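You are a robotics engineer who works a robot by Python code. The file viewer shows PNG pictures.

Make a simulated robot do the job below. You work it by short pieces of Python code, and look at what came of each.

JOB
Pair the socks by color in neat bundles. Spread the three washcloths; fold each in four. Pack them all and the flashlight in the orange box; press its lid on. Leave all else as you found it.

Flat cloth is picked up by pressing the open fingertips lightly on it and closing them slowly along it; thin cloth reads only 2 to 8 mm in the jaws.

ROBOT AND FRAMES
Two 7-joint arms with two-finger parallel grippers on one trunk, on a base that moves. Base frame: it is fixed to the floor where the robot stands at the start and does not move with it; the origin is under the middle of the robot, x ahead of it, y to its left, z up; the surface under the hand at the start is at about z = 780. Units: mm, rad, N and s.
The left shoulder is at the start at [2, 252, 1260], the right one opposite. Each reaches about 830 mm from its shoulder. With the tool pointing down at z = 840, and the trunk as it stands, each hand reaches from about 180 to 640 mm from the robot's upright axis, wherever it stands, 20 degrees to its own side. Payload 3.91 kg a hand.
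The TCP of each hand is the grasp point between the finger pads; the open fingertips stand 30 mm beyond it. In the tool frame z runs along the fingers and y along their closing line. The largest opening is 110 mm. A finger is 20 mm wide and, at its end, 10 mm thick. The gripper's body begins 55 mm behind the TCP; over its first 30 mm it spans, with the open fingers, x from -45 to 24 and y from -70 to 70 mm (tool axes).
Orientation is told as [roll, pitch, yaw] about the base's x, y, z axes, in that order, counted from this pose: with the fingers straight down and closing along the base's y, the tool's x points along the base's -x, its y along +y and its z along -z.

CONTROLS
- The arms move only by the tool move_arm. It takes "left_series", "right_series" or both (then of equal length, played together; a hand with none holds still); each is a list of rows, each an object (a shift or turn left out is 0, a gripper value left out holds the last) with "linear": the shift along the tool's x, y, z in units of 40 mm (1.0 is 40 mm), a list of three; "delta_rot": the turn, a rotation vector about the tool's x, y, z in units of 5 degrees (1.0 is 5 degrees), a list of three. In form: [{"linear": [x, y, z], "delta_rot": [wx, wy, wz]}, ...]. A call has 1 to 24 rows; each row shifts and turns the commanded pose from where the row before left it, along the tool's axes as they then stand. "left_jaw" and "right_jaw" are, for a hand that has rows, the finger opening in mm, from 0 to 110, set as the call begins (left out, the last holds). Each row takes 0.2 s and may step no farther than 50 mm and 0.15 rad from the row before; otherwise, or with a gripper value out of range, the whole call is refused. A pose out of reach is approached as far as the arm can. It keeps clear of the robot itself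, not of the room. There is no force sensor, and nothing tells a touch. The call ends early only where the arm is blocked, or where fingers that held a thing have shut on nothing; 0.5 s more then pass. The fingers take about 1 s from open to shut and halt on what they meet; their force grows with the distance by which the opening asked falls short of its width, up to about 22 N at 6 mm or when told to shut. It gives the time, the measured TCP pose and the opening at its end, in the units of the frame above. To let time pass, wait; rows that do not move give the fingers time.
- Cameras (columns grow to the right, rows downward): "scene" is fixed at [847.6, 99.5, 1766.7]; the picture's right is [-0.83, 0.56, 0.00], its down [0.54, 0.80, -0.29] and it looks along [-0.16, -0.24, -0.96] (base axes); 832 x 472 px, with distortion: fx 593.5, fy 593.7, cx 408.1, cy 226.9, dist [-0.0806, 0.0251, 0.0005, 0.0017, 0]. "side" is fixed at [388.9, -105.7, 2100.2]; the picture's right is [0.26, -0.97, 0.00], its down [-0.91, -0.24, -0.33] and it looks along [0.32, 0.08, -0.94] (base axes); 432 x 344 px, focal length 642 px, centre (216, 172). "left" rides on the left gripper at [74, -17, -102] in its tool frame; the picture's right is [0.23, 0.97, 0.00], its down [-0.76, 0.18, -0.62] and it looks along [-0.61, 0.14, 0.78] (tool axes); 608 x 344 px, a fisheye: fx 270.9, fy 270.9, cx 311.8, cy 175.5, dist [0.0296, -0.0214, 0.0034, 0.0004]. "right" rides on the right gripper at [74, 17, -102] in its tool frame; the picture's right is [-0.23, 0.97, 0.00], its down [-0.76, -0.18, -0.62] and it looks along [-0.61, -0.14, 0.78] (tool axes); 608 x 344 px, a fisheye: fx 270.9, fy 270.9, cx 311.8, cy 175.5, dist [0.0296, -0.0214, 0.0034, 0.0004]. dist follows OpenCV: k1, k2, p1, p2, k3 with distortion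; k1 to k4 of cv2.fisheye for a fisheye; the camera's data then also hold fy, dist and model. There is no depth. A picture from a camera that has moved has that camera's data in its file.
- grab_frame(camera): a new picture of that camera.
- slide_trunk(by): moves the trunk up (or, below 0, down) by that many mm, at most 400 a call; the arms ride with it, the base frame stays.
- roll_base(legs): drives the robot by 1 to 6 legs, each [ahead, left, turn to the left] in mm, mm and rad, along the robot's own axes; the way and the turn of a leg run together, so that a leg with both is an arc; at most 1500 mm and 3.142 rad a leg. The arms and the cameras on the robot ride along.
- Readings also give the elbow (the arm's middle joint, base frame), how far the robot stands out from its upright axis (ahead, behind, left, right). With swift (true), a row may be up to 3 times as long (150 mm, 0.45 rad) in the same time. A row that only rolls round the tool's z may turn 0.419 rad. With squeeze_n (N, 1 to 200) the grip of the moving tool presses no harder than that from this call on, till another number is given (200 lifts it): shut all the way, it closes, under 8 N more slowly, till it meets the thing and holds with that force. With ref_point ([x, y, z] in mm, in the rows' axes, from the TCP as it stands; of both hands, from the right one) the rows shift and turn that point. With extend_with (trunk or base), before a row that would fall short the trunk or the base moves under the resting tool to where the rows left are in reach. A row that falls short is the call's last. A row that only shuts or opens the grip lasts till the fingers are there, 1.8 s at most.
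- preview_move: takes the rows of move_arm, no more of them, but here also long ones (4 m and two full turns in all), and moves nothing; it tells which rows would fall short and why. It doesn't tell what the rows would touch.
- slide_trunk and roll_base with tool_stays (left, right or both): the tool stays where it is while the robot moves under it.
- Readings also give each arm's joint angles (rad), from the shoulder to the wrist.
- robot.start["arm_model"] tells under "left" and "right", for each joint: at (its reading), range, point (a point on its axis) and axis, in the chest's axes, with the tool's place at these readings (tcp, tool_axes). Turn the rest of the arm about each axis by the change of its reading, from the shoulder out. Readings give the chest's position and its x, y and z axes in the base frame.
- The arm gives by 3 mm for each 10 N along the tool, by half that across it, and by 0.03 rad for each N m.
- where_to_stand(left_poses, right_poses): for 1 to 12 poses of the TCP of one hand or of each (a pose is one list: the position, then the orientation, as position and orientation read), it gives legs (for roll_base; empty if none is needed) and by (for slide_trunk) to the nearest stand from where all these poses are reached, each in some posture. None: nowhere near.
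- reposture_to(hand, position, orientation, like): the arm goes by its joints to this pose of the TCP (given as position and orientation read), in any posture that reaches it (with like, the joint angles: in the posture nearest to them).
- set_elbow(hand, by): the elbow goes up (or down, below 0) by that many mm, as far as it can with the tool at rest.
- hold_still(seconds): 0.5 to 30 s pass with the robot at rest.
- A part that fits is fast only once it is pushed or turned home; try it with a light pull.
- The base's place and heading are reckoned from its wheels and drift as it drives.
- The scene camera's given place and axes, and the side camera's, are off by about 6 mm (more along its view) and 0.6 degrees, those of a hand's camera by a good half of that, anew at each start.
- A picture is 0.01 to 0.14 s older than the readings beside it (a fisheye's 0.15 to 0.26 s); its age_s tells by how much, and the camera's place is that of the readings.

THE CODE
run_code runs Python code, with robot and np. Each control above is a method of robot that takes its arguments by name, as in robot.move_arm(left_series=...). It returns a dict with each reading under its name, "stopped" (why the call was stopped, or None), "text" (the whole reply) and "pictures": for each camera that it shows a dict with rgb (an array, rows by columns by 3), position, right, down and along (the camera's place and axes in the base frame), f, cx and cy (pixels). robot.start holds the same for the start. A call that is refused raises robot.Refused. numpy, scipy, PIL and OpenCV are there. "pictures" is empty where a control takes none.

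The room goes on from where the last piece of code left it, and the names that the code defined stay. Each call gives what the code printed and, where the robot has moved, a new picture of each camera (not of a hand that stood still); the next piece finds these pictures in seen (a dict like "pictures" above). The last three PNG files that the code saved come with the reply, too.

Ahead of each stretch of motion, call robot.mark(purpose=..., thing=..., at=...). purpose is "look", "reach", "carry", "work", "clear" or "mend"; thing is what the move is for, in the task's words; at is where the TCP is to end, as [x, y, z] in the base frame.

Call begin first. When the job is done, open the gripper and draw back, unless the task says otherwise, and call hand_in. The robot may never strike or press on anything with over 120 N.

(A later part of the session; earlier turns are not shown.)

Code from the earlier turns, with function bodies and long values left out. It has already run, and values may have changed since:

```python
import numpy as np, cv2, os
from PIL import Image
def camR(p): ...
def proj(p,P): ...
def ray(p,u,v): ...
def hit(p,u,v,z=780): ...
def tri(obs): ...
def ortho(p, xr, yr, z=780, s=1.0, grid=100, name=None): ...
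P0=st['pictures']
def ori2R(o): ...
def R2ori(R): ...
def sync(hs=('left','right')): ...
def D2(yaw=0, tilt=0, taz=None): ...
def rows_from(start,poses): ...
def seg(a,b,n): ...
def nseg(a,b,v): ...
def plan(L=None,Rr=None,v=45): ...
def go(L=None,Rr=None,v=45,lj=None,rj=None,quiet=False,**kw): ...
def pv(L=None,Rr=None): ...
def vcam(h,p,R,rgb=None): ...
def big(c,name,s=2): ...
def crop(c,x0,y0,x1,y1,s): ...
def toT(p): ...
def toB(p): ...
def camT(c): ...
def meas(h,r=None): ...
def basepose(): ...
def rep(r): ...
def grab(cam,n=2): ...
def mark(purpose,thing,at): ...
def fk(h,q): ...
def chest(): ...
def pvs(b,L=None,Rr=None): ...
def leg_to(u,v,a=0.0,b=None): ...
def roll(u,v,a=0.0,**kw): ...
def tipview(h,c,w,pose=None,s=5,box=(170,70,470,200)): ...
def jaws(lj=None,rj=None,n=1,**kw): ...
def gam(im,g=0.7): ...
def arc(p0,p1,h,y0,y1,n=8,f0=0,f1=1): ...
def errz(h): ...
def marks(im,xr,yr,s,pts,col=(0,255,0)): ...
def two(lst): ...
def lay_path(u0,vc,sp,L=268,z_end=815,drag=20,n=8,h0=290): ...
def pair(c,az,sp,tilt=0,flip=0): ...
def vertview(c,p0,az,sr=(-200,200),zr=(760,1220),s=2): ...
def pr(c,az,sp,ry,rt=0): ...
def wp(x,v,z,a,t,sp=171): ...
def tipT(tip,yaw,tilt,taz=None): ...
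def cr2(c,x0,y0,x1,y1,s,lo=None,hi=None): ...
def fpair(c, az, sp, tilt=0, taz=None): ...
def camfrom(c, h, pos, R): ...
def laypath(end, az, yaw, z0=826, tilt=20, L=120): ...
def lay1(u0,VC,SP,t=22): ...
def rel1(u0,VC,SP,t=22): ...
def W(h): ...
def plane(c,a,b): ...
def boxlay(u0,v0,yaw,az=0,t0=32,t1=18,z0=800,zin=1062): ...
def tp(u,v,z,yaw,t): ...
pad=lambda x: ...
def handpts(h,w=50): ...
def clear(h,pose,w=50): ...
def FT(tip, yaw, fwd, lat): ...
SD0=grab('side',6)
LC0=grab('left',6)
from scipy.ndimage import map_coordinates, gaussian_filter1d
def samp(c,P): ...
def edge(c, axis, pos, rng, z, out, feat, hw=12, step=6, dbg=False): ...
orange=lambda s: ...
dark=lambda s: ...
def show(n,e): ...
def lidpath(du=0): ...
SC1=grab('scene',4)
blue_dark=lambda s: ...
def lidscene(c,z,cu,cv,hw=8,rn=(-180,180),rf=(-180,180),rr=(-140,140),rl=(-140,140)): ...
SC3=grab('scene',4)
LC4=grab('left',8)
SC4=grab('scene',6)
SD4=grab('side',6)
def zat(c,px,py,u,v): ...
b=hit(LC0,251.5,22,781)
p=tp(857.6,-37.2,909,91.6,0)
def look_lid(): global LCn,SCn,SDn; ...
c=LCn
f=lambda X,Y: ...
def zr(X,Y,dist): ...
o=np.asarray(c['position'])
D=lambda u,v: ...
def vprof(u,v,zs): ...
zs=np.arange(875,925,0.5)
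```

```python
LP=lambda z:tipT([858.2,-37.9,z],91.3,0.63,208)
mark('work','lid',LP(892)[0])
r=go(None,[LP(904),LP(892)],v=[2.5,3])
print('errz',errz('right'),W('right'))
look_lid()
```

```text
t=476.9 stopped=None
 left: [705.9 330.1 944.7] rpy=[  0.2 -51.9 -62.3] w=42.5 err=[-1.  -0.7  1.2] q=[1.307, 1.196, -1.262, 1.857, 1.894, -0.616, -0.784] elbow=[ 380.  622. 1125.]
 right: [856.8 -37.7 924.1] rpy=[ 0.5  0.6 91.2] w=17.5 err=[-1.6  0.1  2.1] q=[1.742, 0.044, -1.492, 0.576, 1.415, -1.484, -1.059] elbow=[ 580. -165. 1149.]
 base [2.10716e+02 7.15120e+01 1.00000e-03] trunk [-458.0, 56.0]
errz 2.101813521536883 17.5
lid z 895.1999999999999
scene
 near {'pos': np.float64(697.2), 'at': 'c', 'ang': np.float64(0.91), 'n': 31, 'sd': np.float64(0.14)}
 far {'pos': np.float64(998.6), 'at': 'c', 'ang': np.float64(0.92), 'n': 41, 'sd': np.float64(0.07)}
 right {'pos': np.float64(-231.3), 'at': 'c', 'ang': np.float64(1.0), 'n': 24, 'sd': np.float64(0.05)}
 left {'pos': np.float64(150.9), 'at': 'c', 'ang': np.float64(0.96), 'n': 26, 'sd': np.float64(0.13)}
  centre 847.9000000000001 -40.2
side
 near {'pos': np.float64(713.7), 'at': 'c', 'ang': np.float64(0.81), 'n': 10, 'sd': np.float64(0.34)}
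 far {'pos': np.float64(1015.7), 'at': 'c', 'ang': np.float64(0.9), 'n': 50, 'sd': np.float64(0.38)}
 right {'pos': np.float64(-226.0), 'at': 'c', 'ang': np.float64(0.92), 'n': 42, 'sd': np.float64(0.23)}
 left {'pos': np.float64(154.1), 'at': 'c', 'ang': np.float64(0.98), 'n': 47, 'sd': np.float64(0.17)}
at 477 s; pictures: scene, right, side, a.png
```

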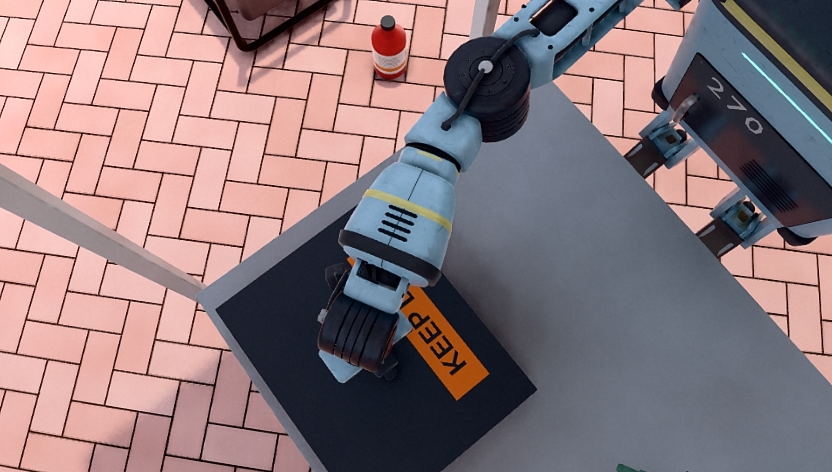

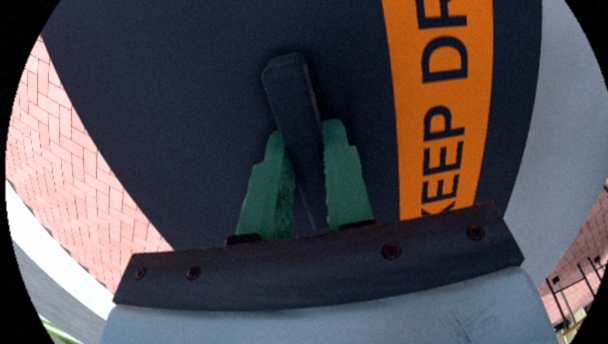

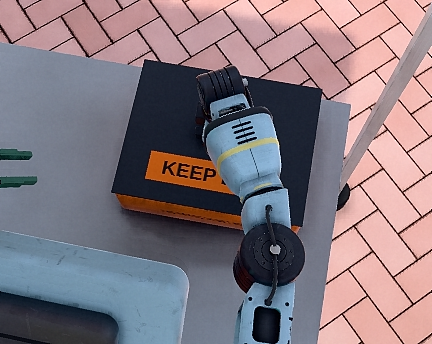

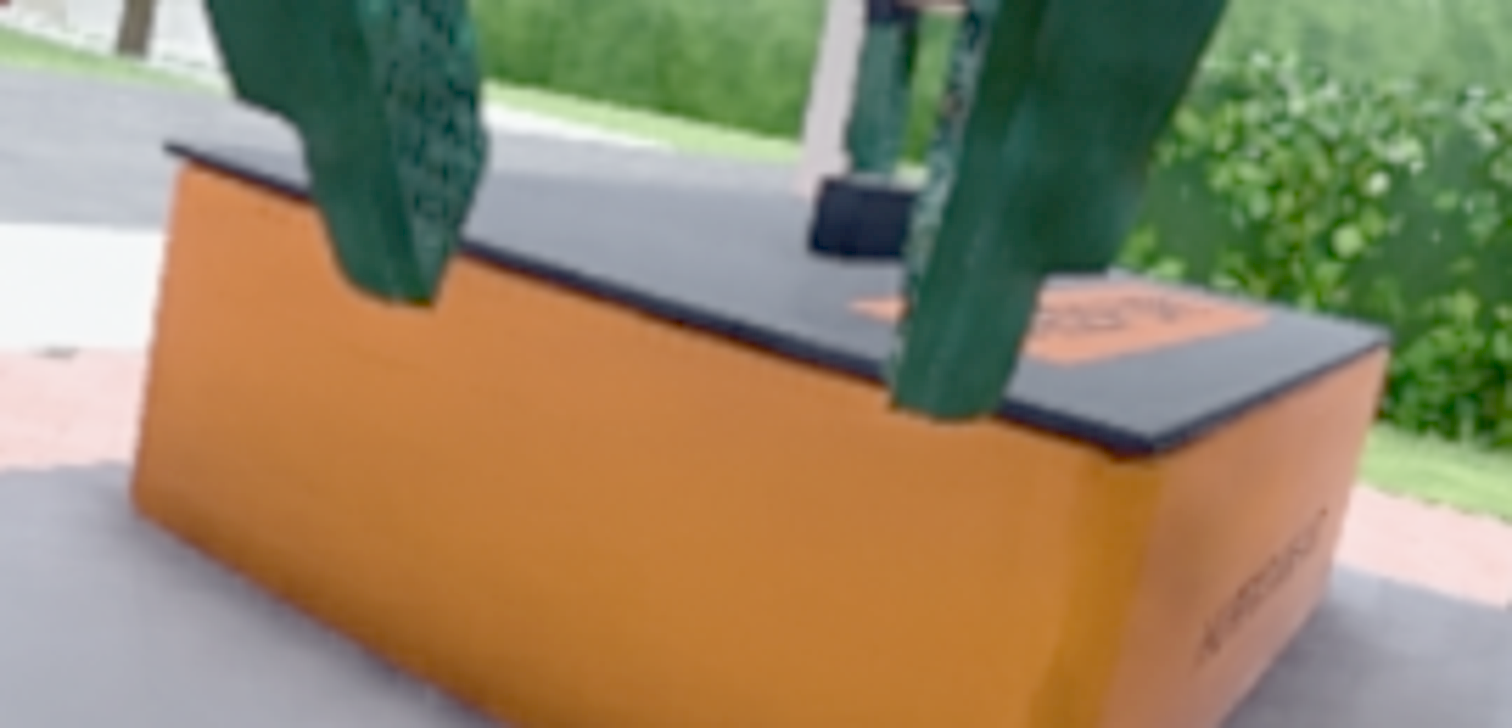

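```python
LCa=LCn
mark('work','lid',LP(879)[0])
r=go(None,[LP(879)],v=2.6)
print('errz',errz('right'),W('right'),'z',meas('right')[0][2])
look_lid()
def gaps(c):
    zs=np.arange(882,912,0.25); out=[]
    for (u,v) in [(722,151.3),(730,151.4),(800,152.7),(830,153.3),(860,153.9),(985,156.3),(709,100),(711,0),(713,-100),(715,-190)]:
        P=np.array([[u,v,z] for z in zs],float); s,_=samp(c,P); L=s@[.3,.59,.11]; g=gaussian_filter1d(L,3,order=1)
        i=np.argmin(g); j=i+np.argmax(g[i:]); out.append((zs[i],zs[j]))
    return out
print(gaps(LCa)); print(gaps(LCn))
```

```text
t=478.4 stopped=None
 left: [704.2 329.8 945. ] rpy=[  0.3 -52.  -62.3] w=42.5 err=[-2.7 -1.1  1.5] q=[1.307, 1.196, -1.264, 1.857, 1.894, -0.616, -0.785] elbow=[ 380.  622. 1125.]
 right: [856.5 -37.7 922.7] rpy=[ 0.5  0.2 91.3] w=17.8 err=[-1.9  0.1 13.7] q=[1.737, 0.03, -1.485, 0.545, 1.414, -1.478, -1.079] elbow=[ 581. -161. 1148.]
 base [2.10611e+02 7.14180e+01 1.00000e-03] trunk [-458.0, 56.0]
errz 13.701813521536906 17.8 z 922.6999999999999
lid z 893.8
scene
 near {'pos': np.float64(696.9), 'at': 'c', 'ang': np.float64(0.92), 'n': 31, 'sd': np.float64(0.13)}
 far {'pos': np.float64(998.4), 'at': 'c', 'ang': np.float64(0.9), 'n': 41, 'sd': np.float64(0.06)}
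 right {'pos': np.float64(-231.1), 'at': 'c', 'ang': np.float64(0.95), 'n': 24, 'sd': np.float64(0.04)}
 left {'pos': np.float64(151.1), 'at': 'c', 'ang': np.float64(0.96), 'n': 26, 'sd': np.float64(0.12)}
  centre 847.65 -40.0
side
 near {'pos': np.float64(714.8), 'at': 'c', 'ang': np.float64(1.16), 'n': 10, 'sd': np.float64(0.35)}
 far {'pos': np.float64(1015.6), 'at': 'c', 'ang': np.float64(0.93), 'n': 49, 'sd': np.float64(0.31)}
 right {'pos': np.float64(-225.8), 'at': 'c', 'ang': np.float64(0.91), 'n': 42, 'sd': np.float64(0.24)}
 left {'pos': np.float64(154.3), 'at': 'c', 'ang': np.float64(0.99), 'n': 47, 'sd': np.float64(0.19)}
[(np.float64(893.25), np.float64(899.25)), (np.float64(893.25), np.float64(899.0)), (np.float64(894.0), np.float64(900.0)), (np.float64(894.5), np.float64(900.5)), (np.float64(895.0), np.float64(901.0)), (np.float64(897.5), np.float64(903.0)), (np.float64(891.5), np.float64(898.75)), (np.float64(892.0), np.float64(898.25)), (np.float64(907.75), np.float64(911.75)), (np.float64(900.75), np.float64(909.0))]
[(np.float64(893.5), np.float64(898.0)), (np.float64(893.5), np.float64(898.25)), (np.float64(894.5), np.float64(899.25)), (np.float64(895.0), np.float64(899.5)), (np.float64(896.0), np.float64(900.0)), (np.float64(897.75), np.float64(902.25)), (np.float64(893.0), np.float64(897.5)), (np.float64(892.0), np.float64(897.0)), (np.float64(906.5), np.float64(911.75)), (np.float64(900.0), np.float64(907.5))]
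at 478 s; pictures: scene, side, a.png
```

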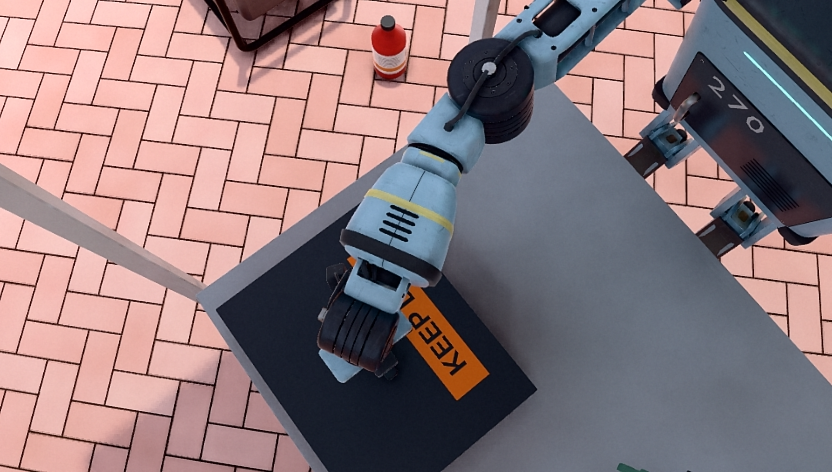

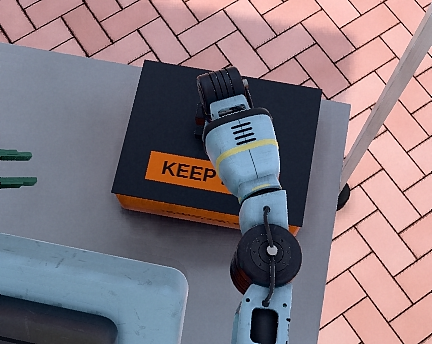

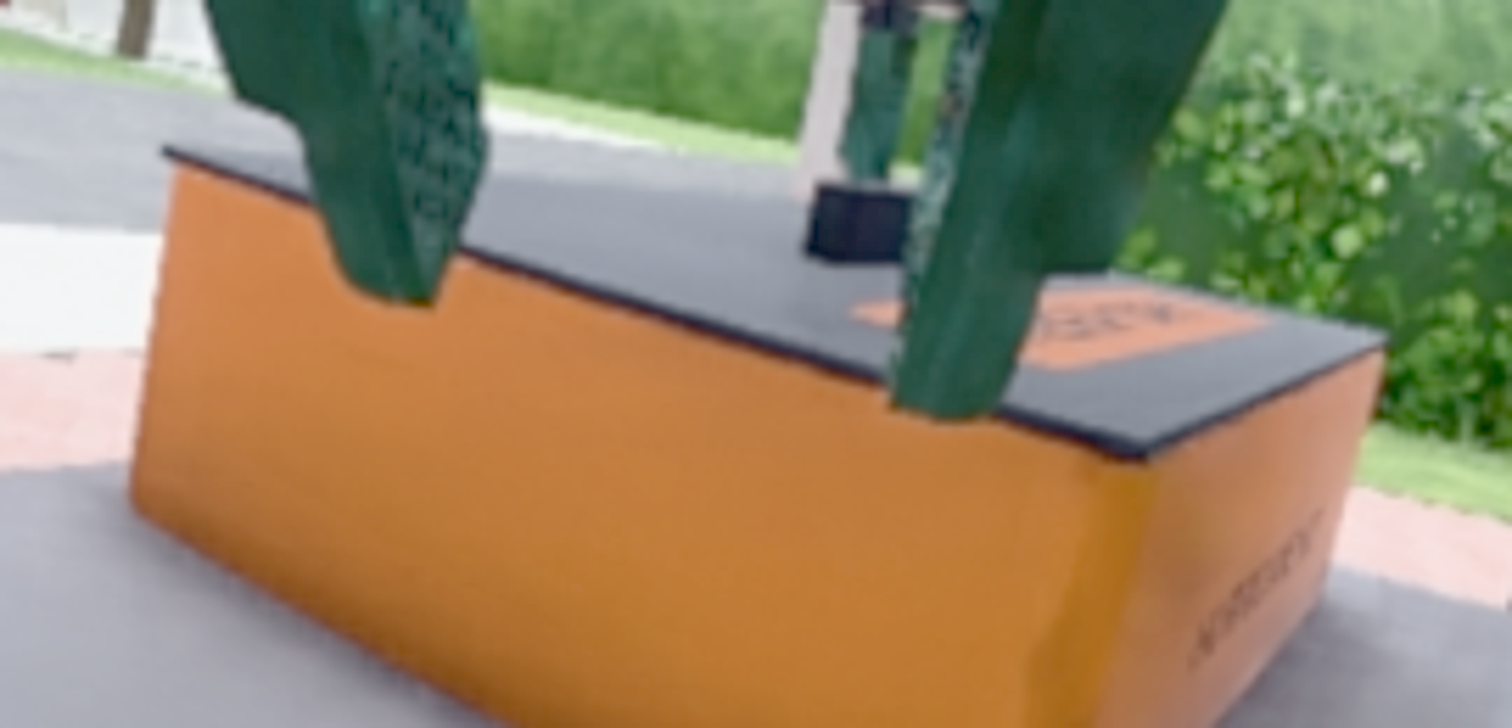

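```python
LCb=LCn
mark('work','lid',LP(897)[0])
r=go(None,[LP(891),LP(897)],v=[5,2])
print('errz',errz('right'),W('right'),'z',meas('right')[0][2])
look_lid()
print([(float(a),float(b)) for a,b in gaps(LCb)][:8]); print([(float(a),float(b)) for a,b in gaps(LCn)][:8])
def bottom(c):
    zs=np.arange(770,800,0.25); out=[]
    for (u,v) in [(740,151.4),(800,152.7),(860,153.9),(960,156)]:
        P=np.array([[u,v,z] for z in zs],float); s,_=samp(c,P); g=gaussian_filter1d(orange(s),3,order=1); out.append(float(zs[np.argmax(g)]))
    return out
print(bottom(LCa),bottom(LCb),bottom(LCn))
```

```text
t=480.1 stopped=None
 left: [707.3 330.  945.7] rpy=[  0.3 -51.9 -62.3] w=42.5 err=[ 0.3 -0.8  2.2] q=[1.314, 1.199, -1.26, 1.864, 1.89, -0.618, -0.778] elbow=[ 380.  622. 1125.]
 right: [857.8 -38.3 924.2] rpy=[ 0.8  0.7 91.3] w=17.5 err=[-0.7 -0.6 -2.8] q=[1.766, 0.045, -1.557, 0.579, 1.482, -1.471, -1.054] elbow=[ 582. -166. 1153.]
 base [2.10716e+02 7.15120e+01 1.00000e-03] trunk [-458.0, 56.0]
errz -2.7981864784630943 17.5 z 924.1999999999999
lid z 895.3
scene
 near {'pos': np.float64(697.7), 'at': 'c', 'ang': np.float64(0.72), 'n': 31, 'sd': np.float64(0.13)}
 far {'pos': np.float64(999.6), 'at': 'c', 'ang': np.float64(0.84), 'n': 41, 'sd': np.float64(0.06)}
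 right {'pos': np.float64(-232.8), 'at': 'c', 'ang': np.float64(0.9), 'n': 24, 'sd': np.float64(0.05)}
 left {'pos': np.float64(150.0), 'at': 'c', 'ang': np.float64(0.76), 'n': 26, 'sd': np.float64(0.12)}
  centre 848.6500000000001 -41.400000000000006
side
 near {'pos': np.float64(716.2), 'at': 'c', 'ang': np.float64(1.1), 'n': 10, 'sd': np.float64(0.29)}
 far {'pos': np.float64(1016.9), 'at': 'c', 'ang': np.float64(0.97), 'n': 46, 'sd': np.float64(0.26)}
 right {'pos': np.float64(-226.9), 'at': 'c', 'ang': np.float64(0.79), 'n': 42, 'sd': np.float64(0.22)}
 left {'pos': np.float64(153.3), 'at': 'c', 'ang': np.float64(0.84), 'n': 47, 'sd': np.float64(0.19)}
[(893.5, 898.0), (893.5, 898.25), (894.5, 899.25), (895.0, 899.5), (896.0, 900.0), (897.75, 902.25), (893.0, 897.5), (892.0, 897.0)]
[(894.5, 899.5), (895.0, 899.5), (895.5, 900.5), (896.25, 900.5), (896.5, 900.75), (898.0, 902.5), (895.75, 900.25), (895.0, 900.5)]
[783.0, 784.0, 784.75, 786.75] [783.25, 784.0, 785.25, 786.5] [785.25, 785.75, 786.5, 788.25]
at 480 s; pictures: scene, left, side, a.png
```

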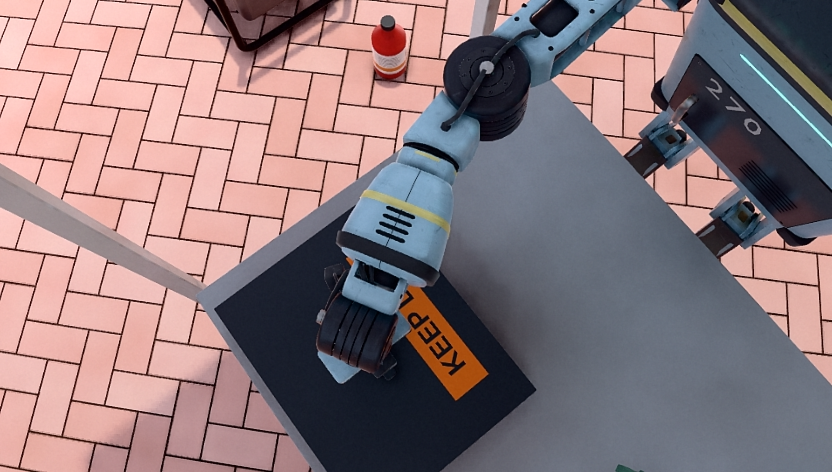

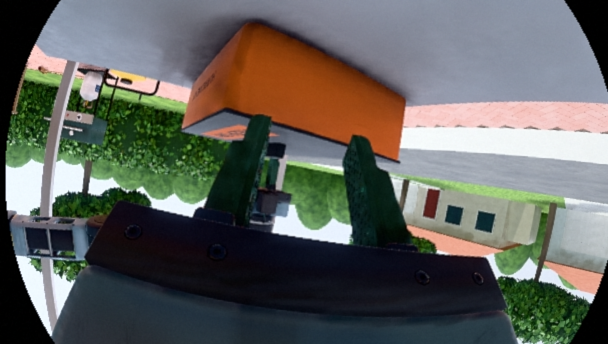

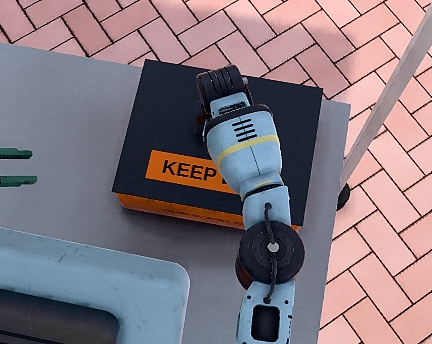

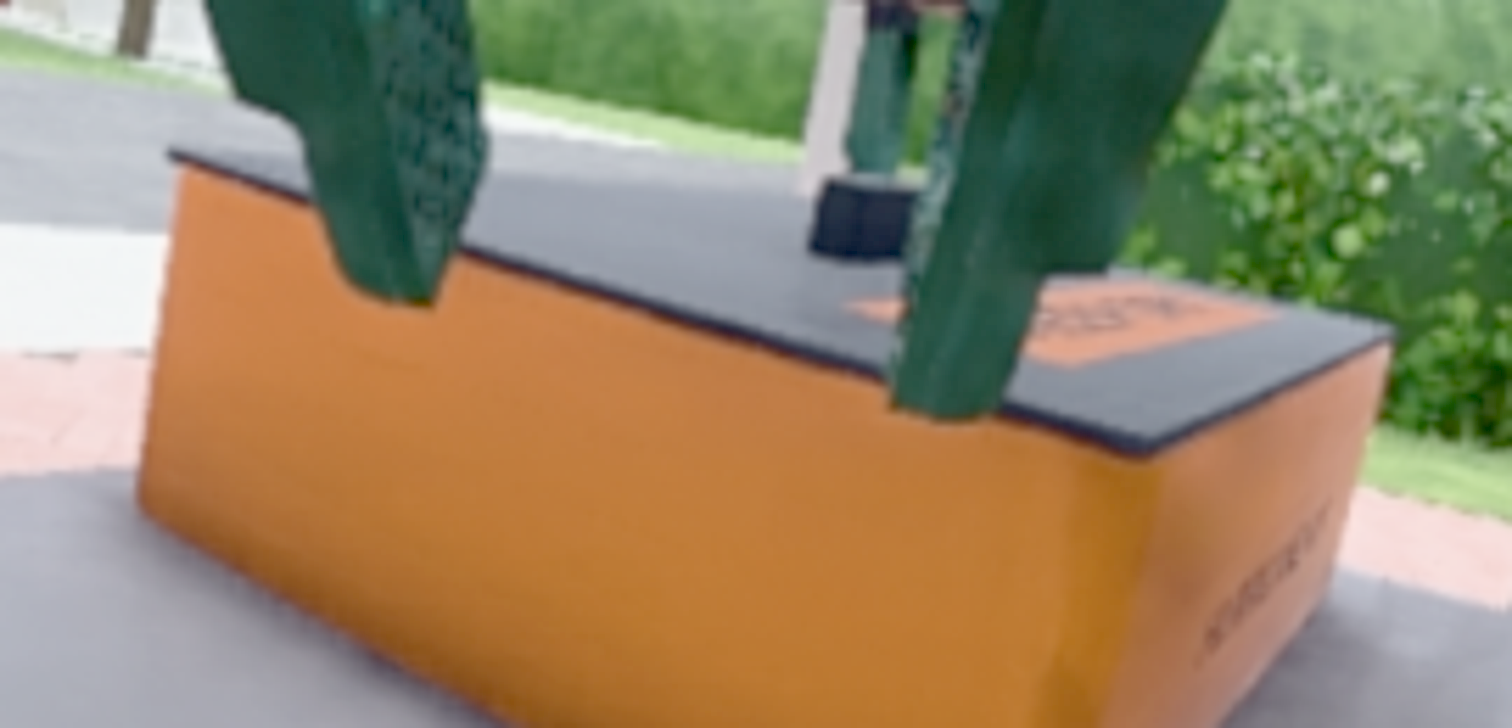

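```python
mark('work','lid',LP(891)[0])
r=go(None,[LP(891)],v=3,quiet=True); print('errz',errz('right'))
back=[LP(892),LP(893),LP(935),tp(820,-36,975,85,0),tp(660,-30,990,60,0)]
r=pv(None,back)
mark('clear','lid',back[-1][0])
r=go(None,back,v=[0.5,1,20,35,45],rj=60)
LCf=grab('left',8); SCf=grab('scene',5); SDf=grab('side',5)
print([(float(a),float(b)) for a,b in gaps(LCf)][:8],bottom(LCf))
im=gam(cr2(LCf,160,10,430,190,5),0.55)[::-1,::-1]; Image.fromarray(im).save('a.png')
s0=P0['scene']['rgb']; Image.fromarray(np.vstack([s0,SCf['rgb']])).save('b.png')
Image.fromarray(np.hstack([P0['side']['rgb'],SDf['rgb']])).resize((1728,688),Image.LANCZOS).save('c.png')
```

```text
errz 1.0018135215368602
every row is in reach
t=484.4 stopped=None
 left: [706.4 329.6 944.5] rpy=[  0.1 -51.9 -62.2] w=42.5 err=[-0.5 -1.3  1. ] q=[1.307, 1.196, -1.262, 1.857, 1.894, -0.616, -0.785] elbow=[ 380.  622. 1125.]
 right: [ 658.9  -31.7 1020.3] rpy=[-0.1 -0.1 60.3] w=60.5 err=[-1.1 -1.7  0.3] q=[1.847, 0.522, -1.471, 1.85, 1.538, -1.651, 0.271] elbow=[ 555. -321. 1186.]
 base [2.10716e+02 7.15120e+01 1.00000e-03] trunk [-458.0, 56.0]
[(893.0, 897.25), (892.75, 897.5), (893.75, 898.5), (895.0, 899.0), (894.75, 899.25), (897.0, 901.5), (894.25, 898.5), (893.25, 898.0)] [783.0, 783.75, 784.5, 786.25]
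at 484 s; pictures: scene, right, side, a.png, b.png, c.png
```

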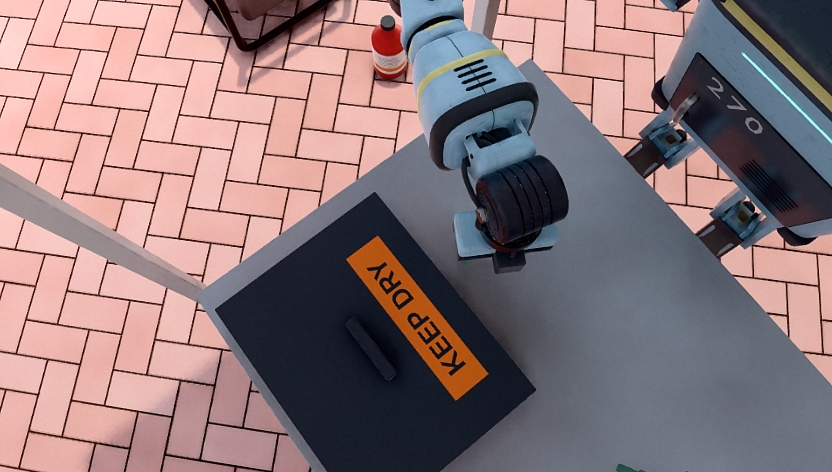

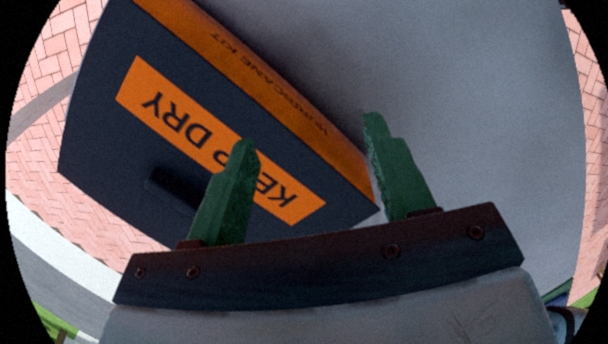

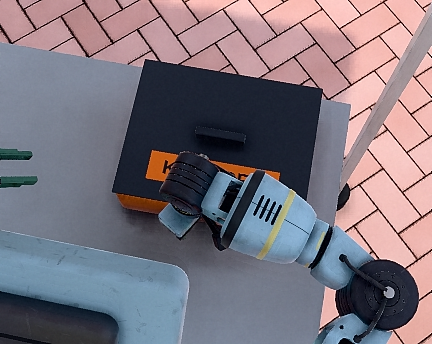

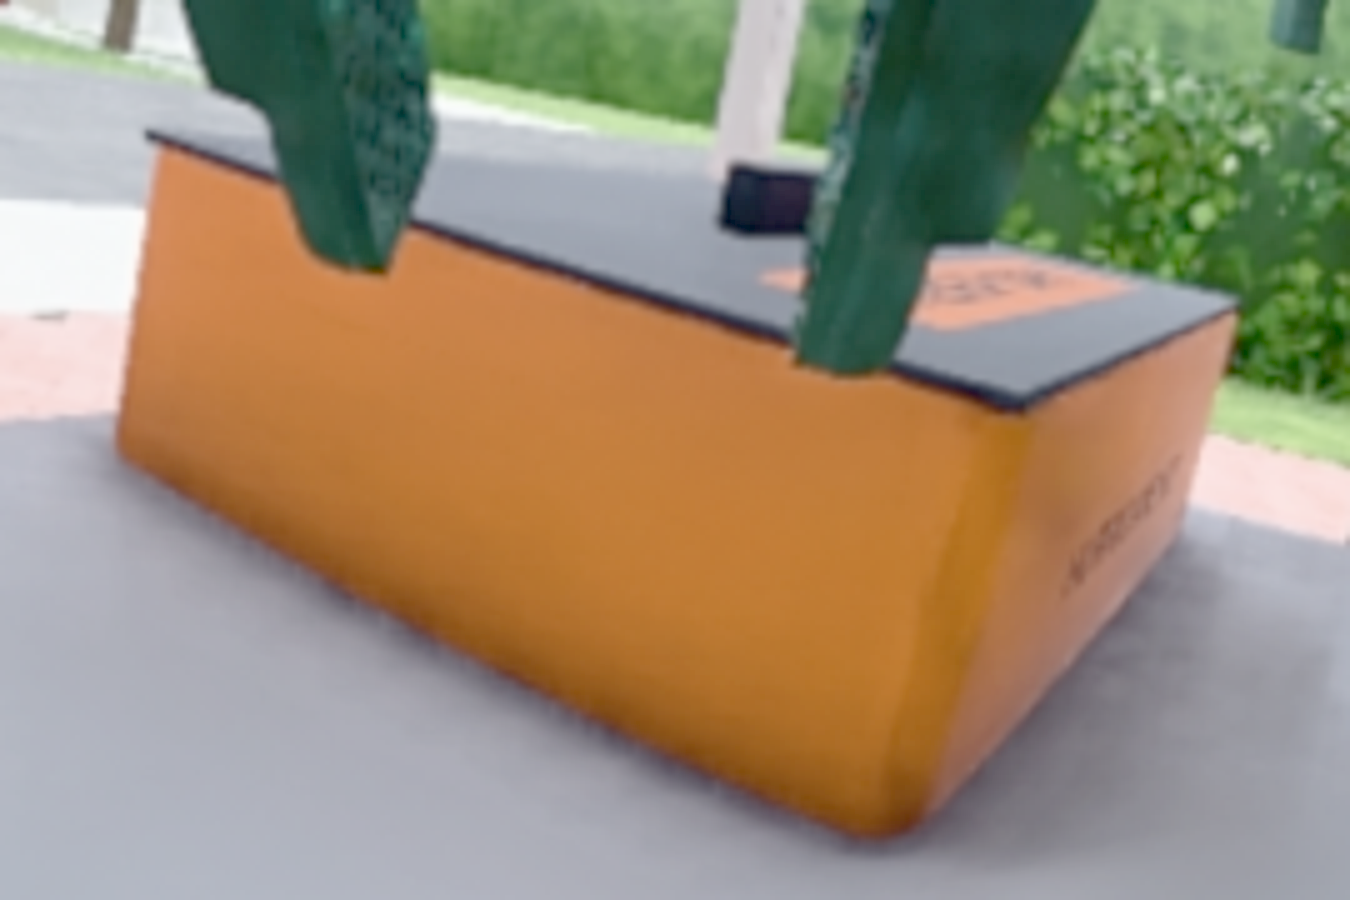

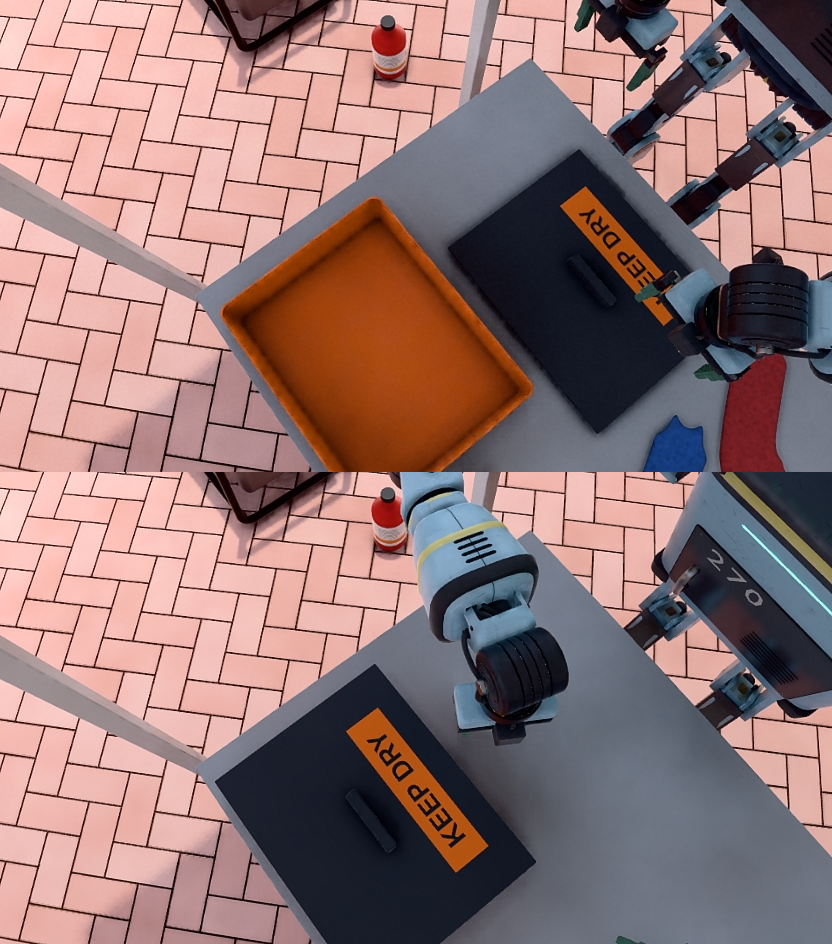

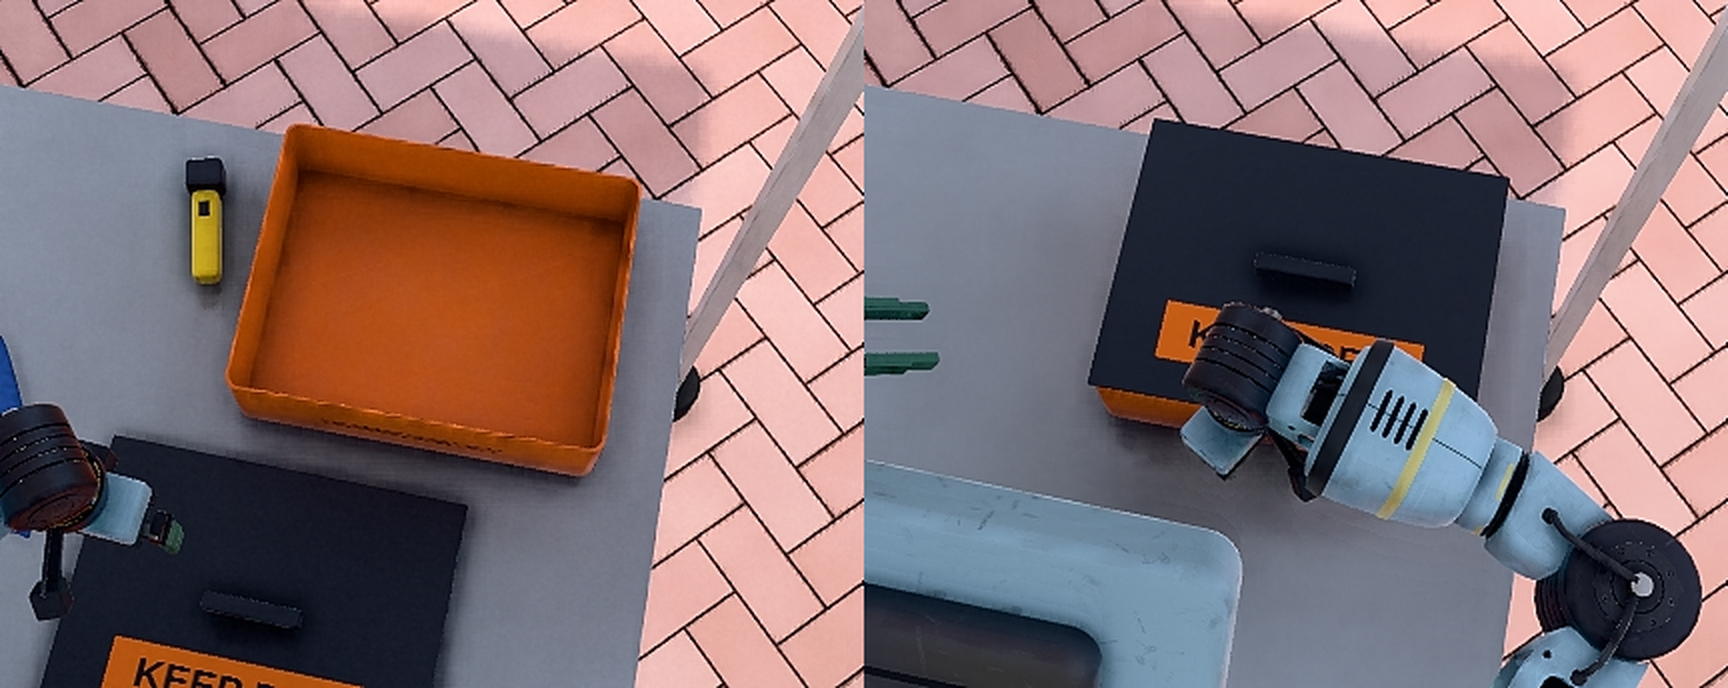

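Request:
hand_in()

```text
Handed in.
```

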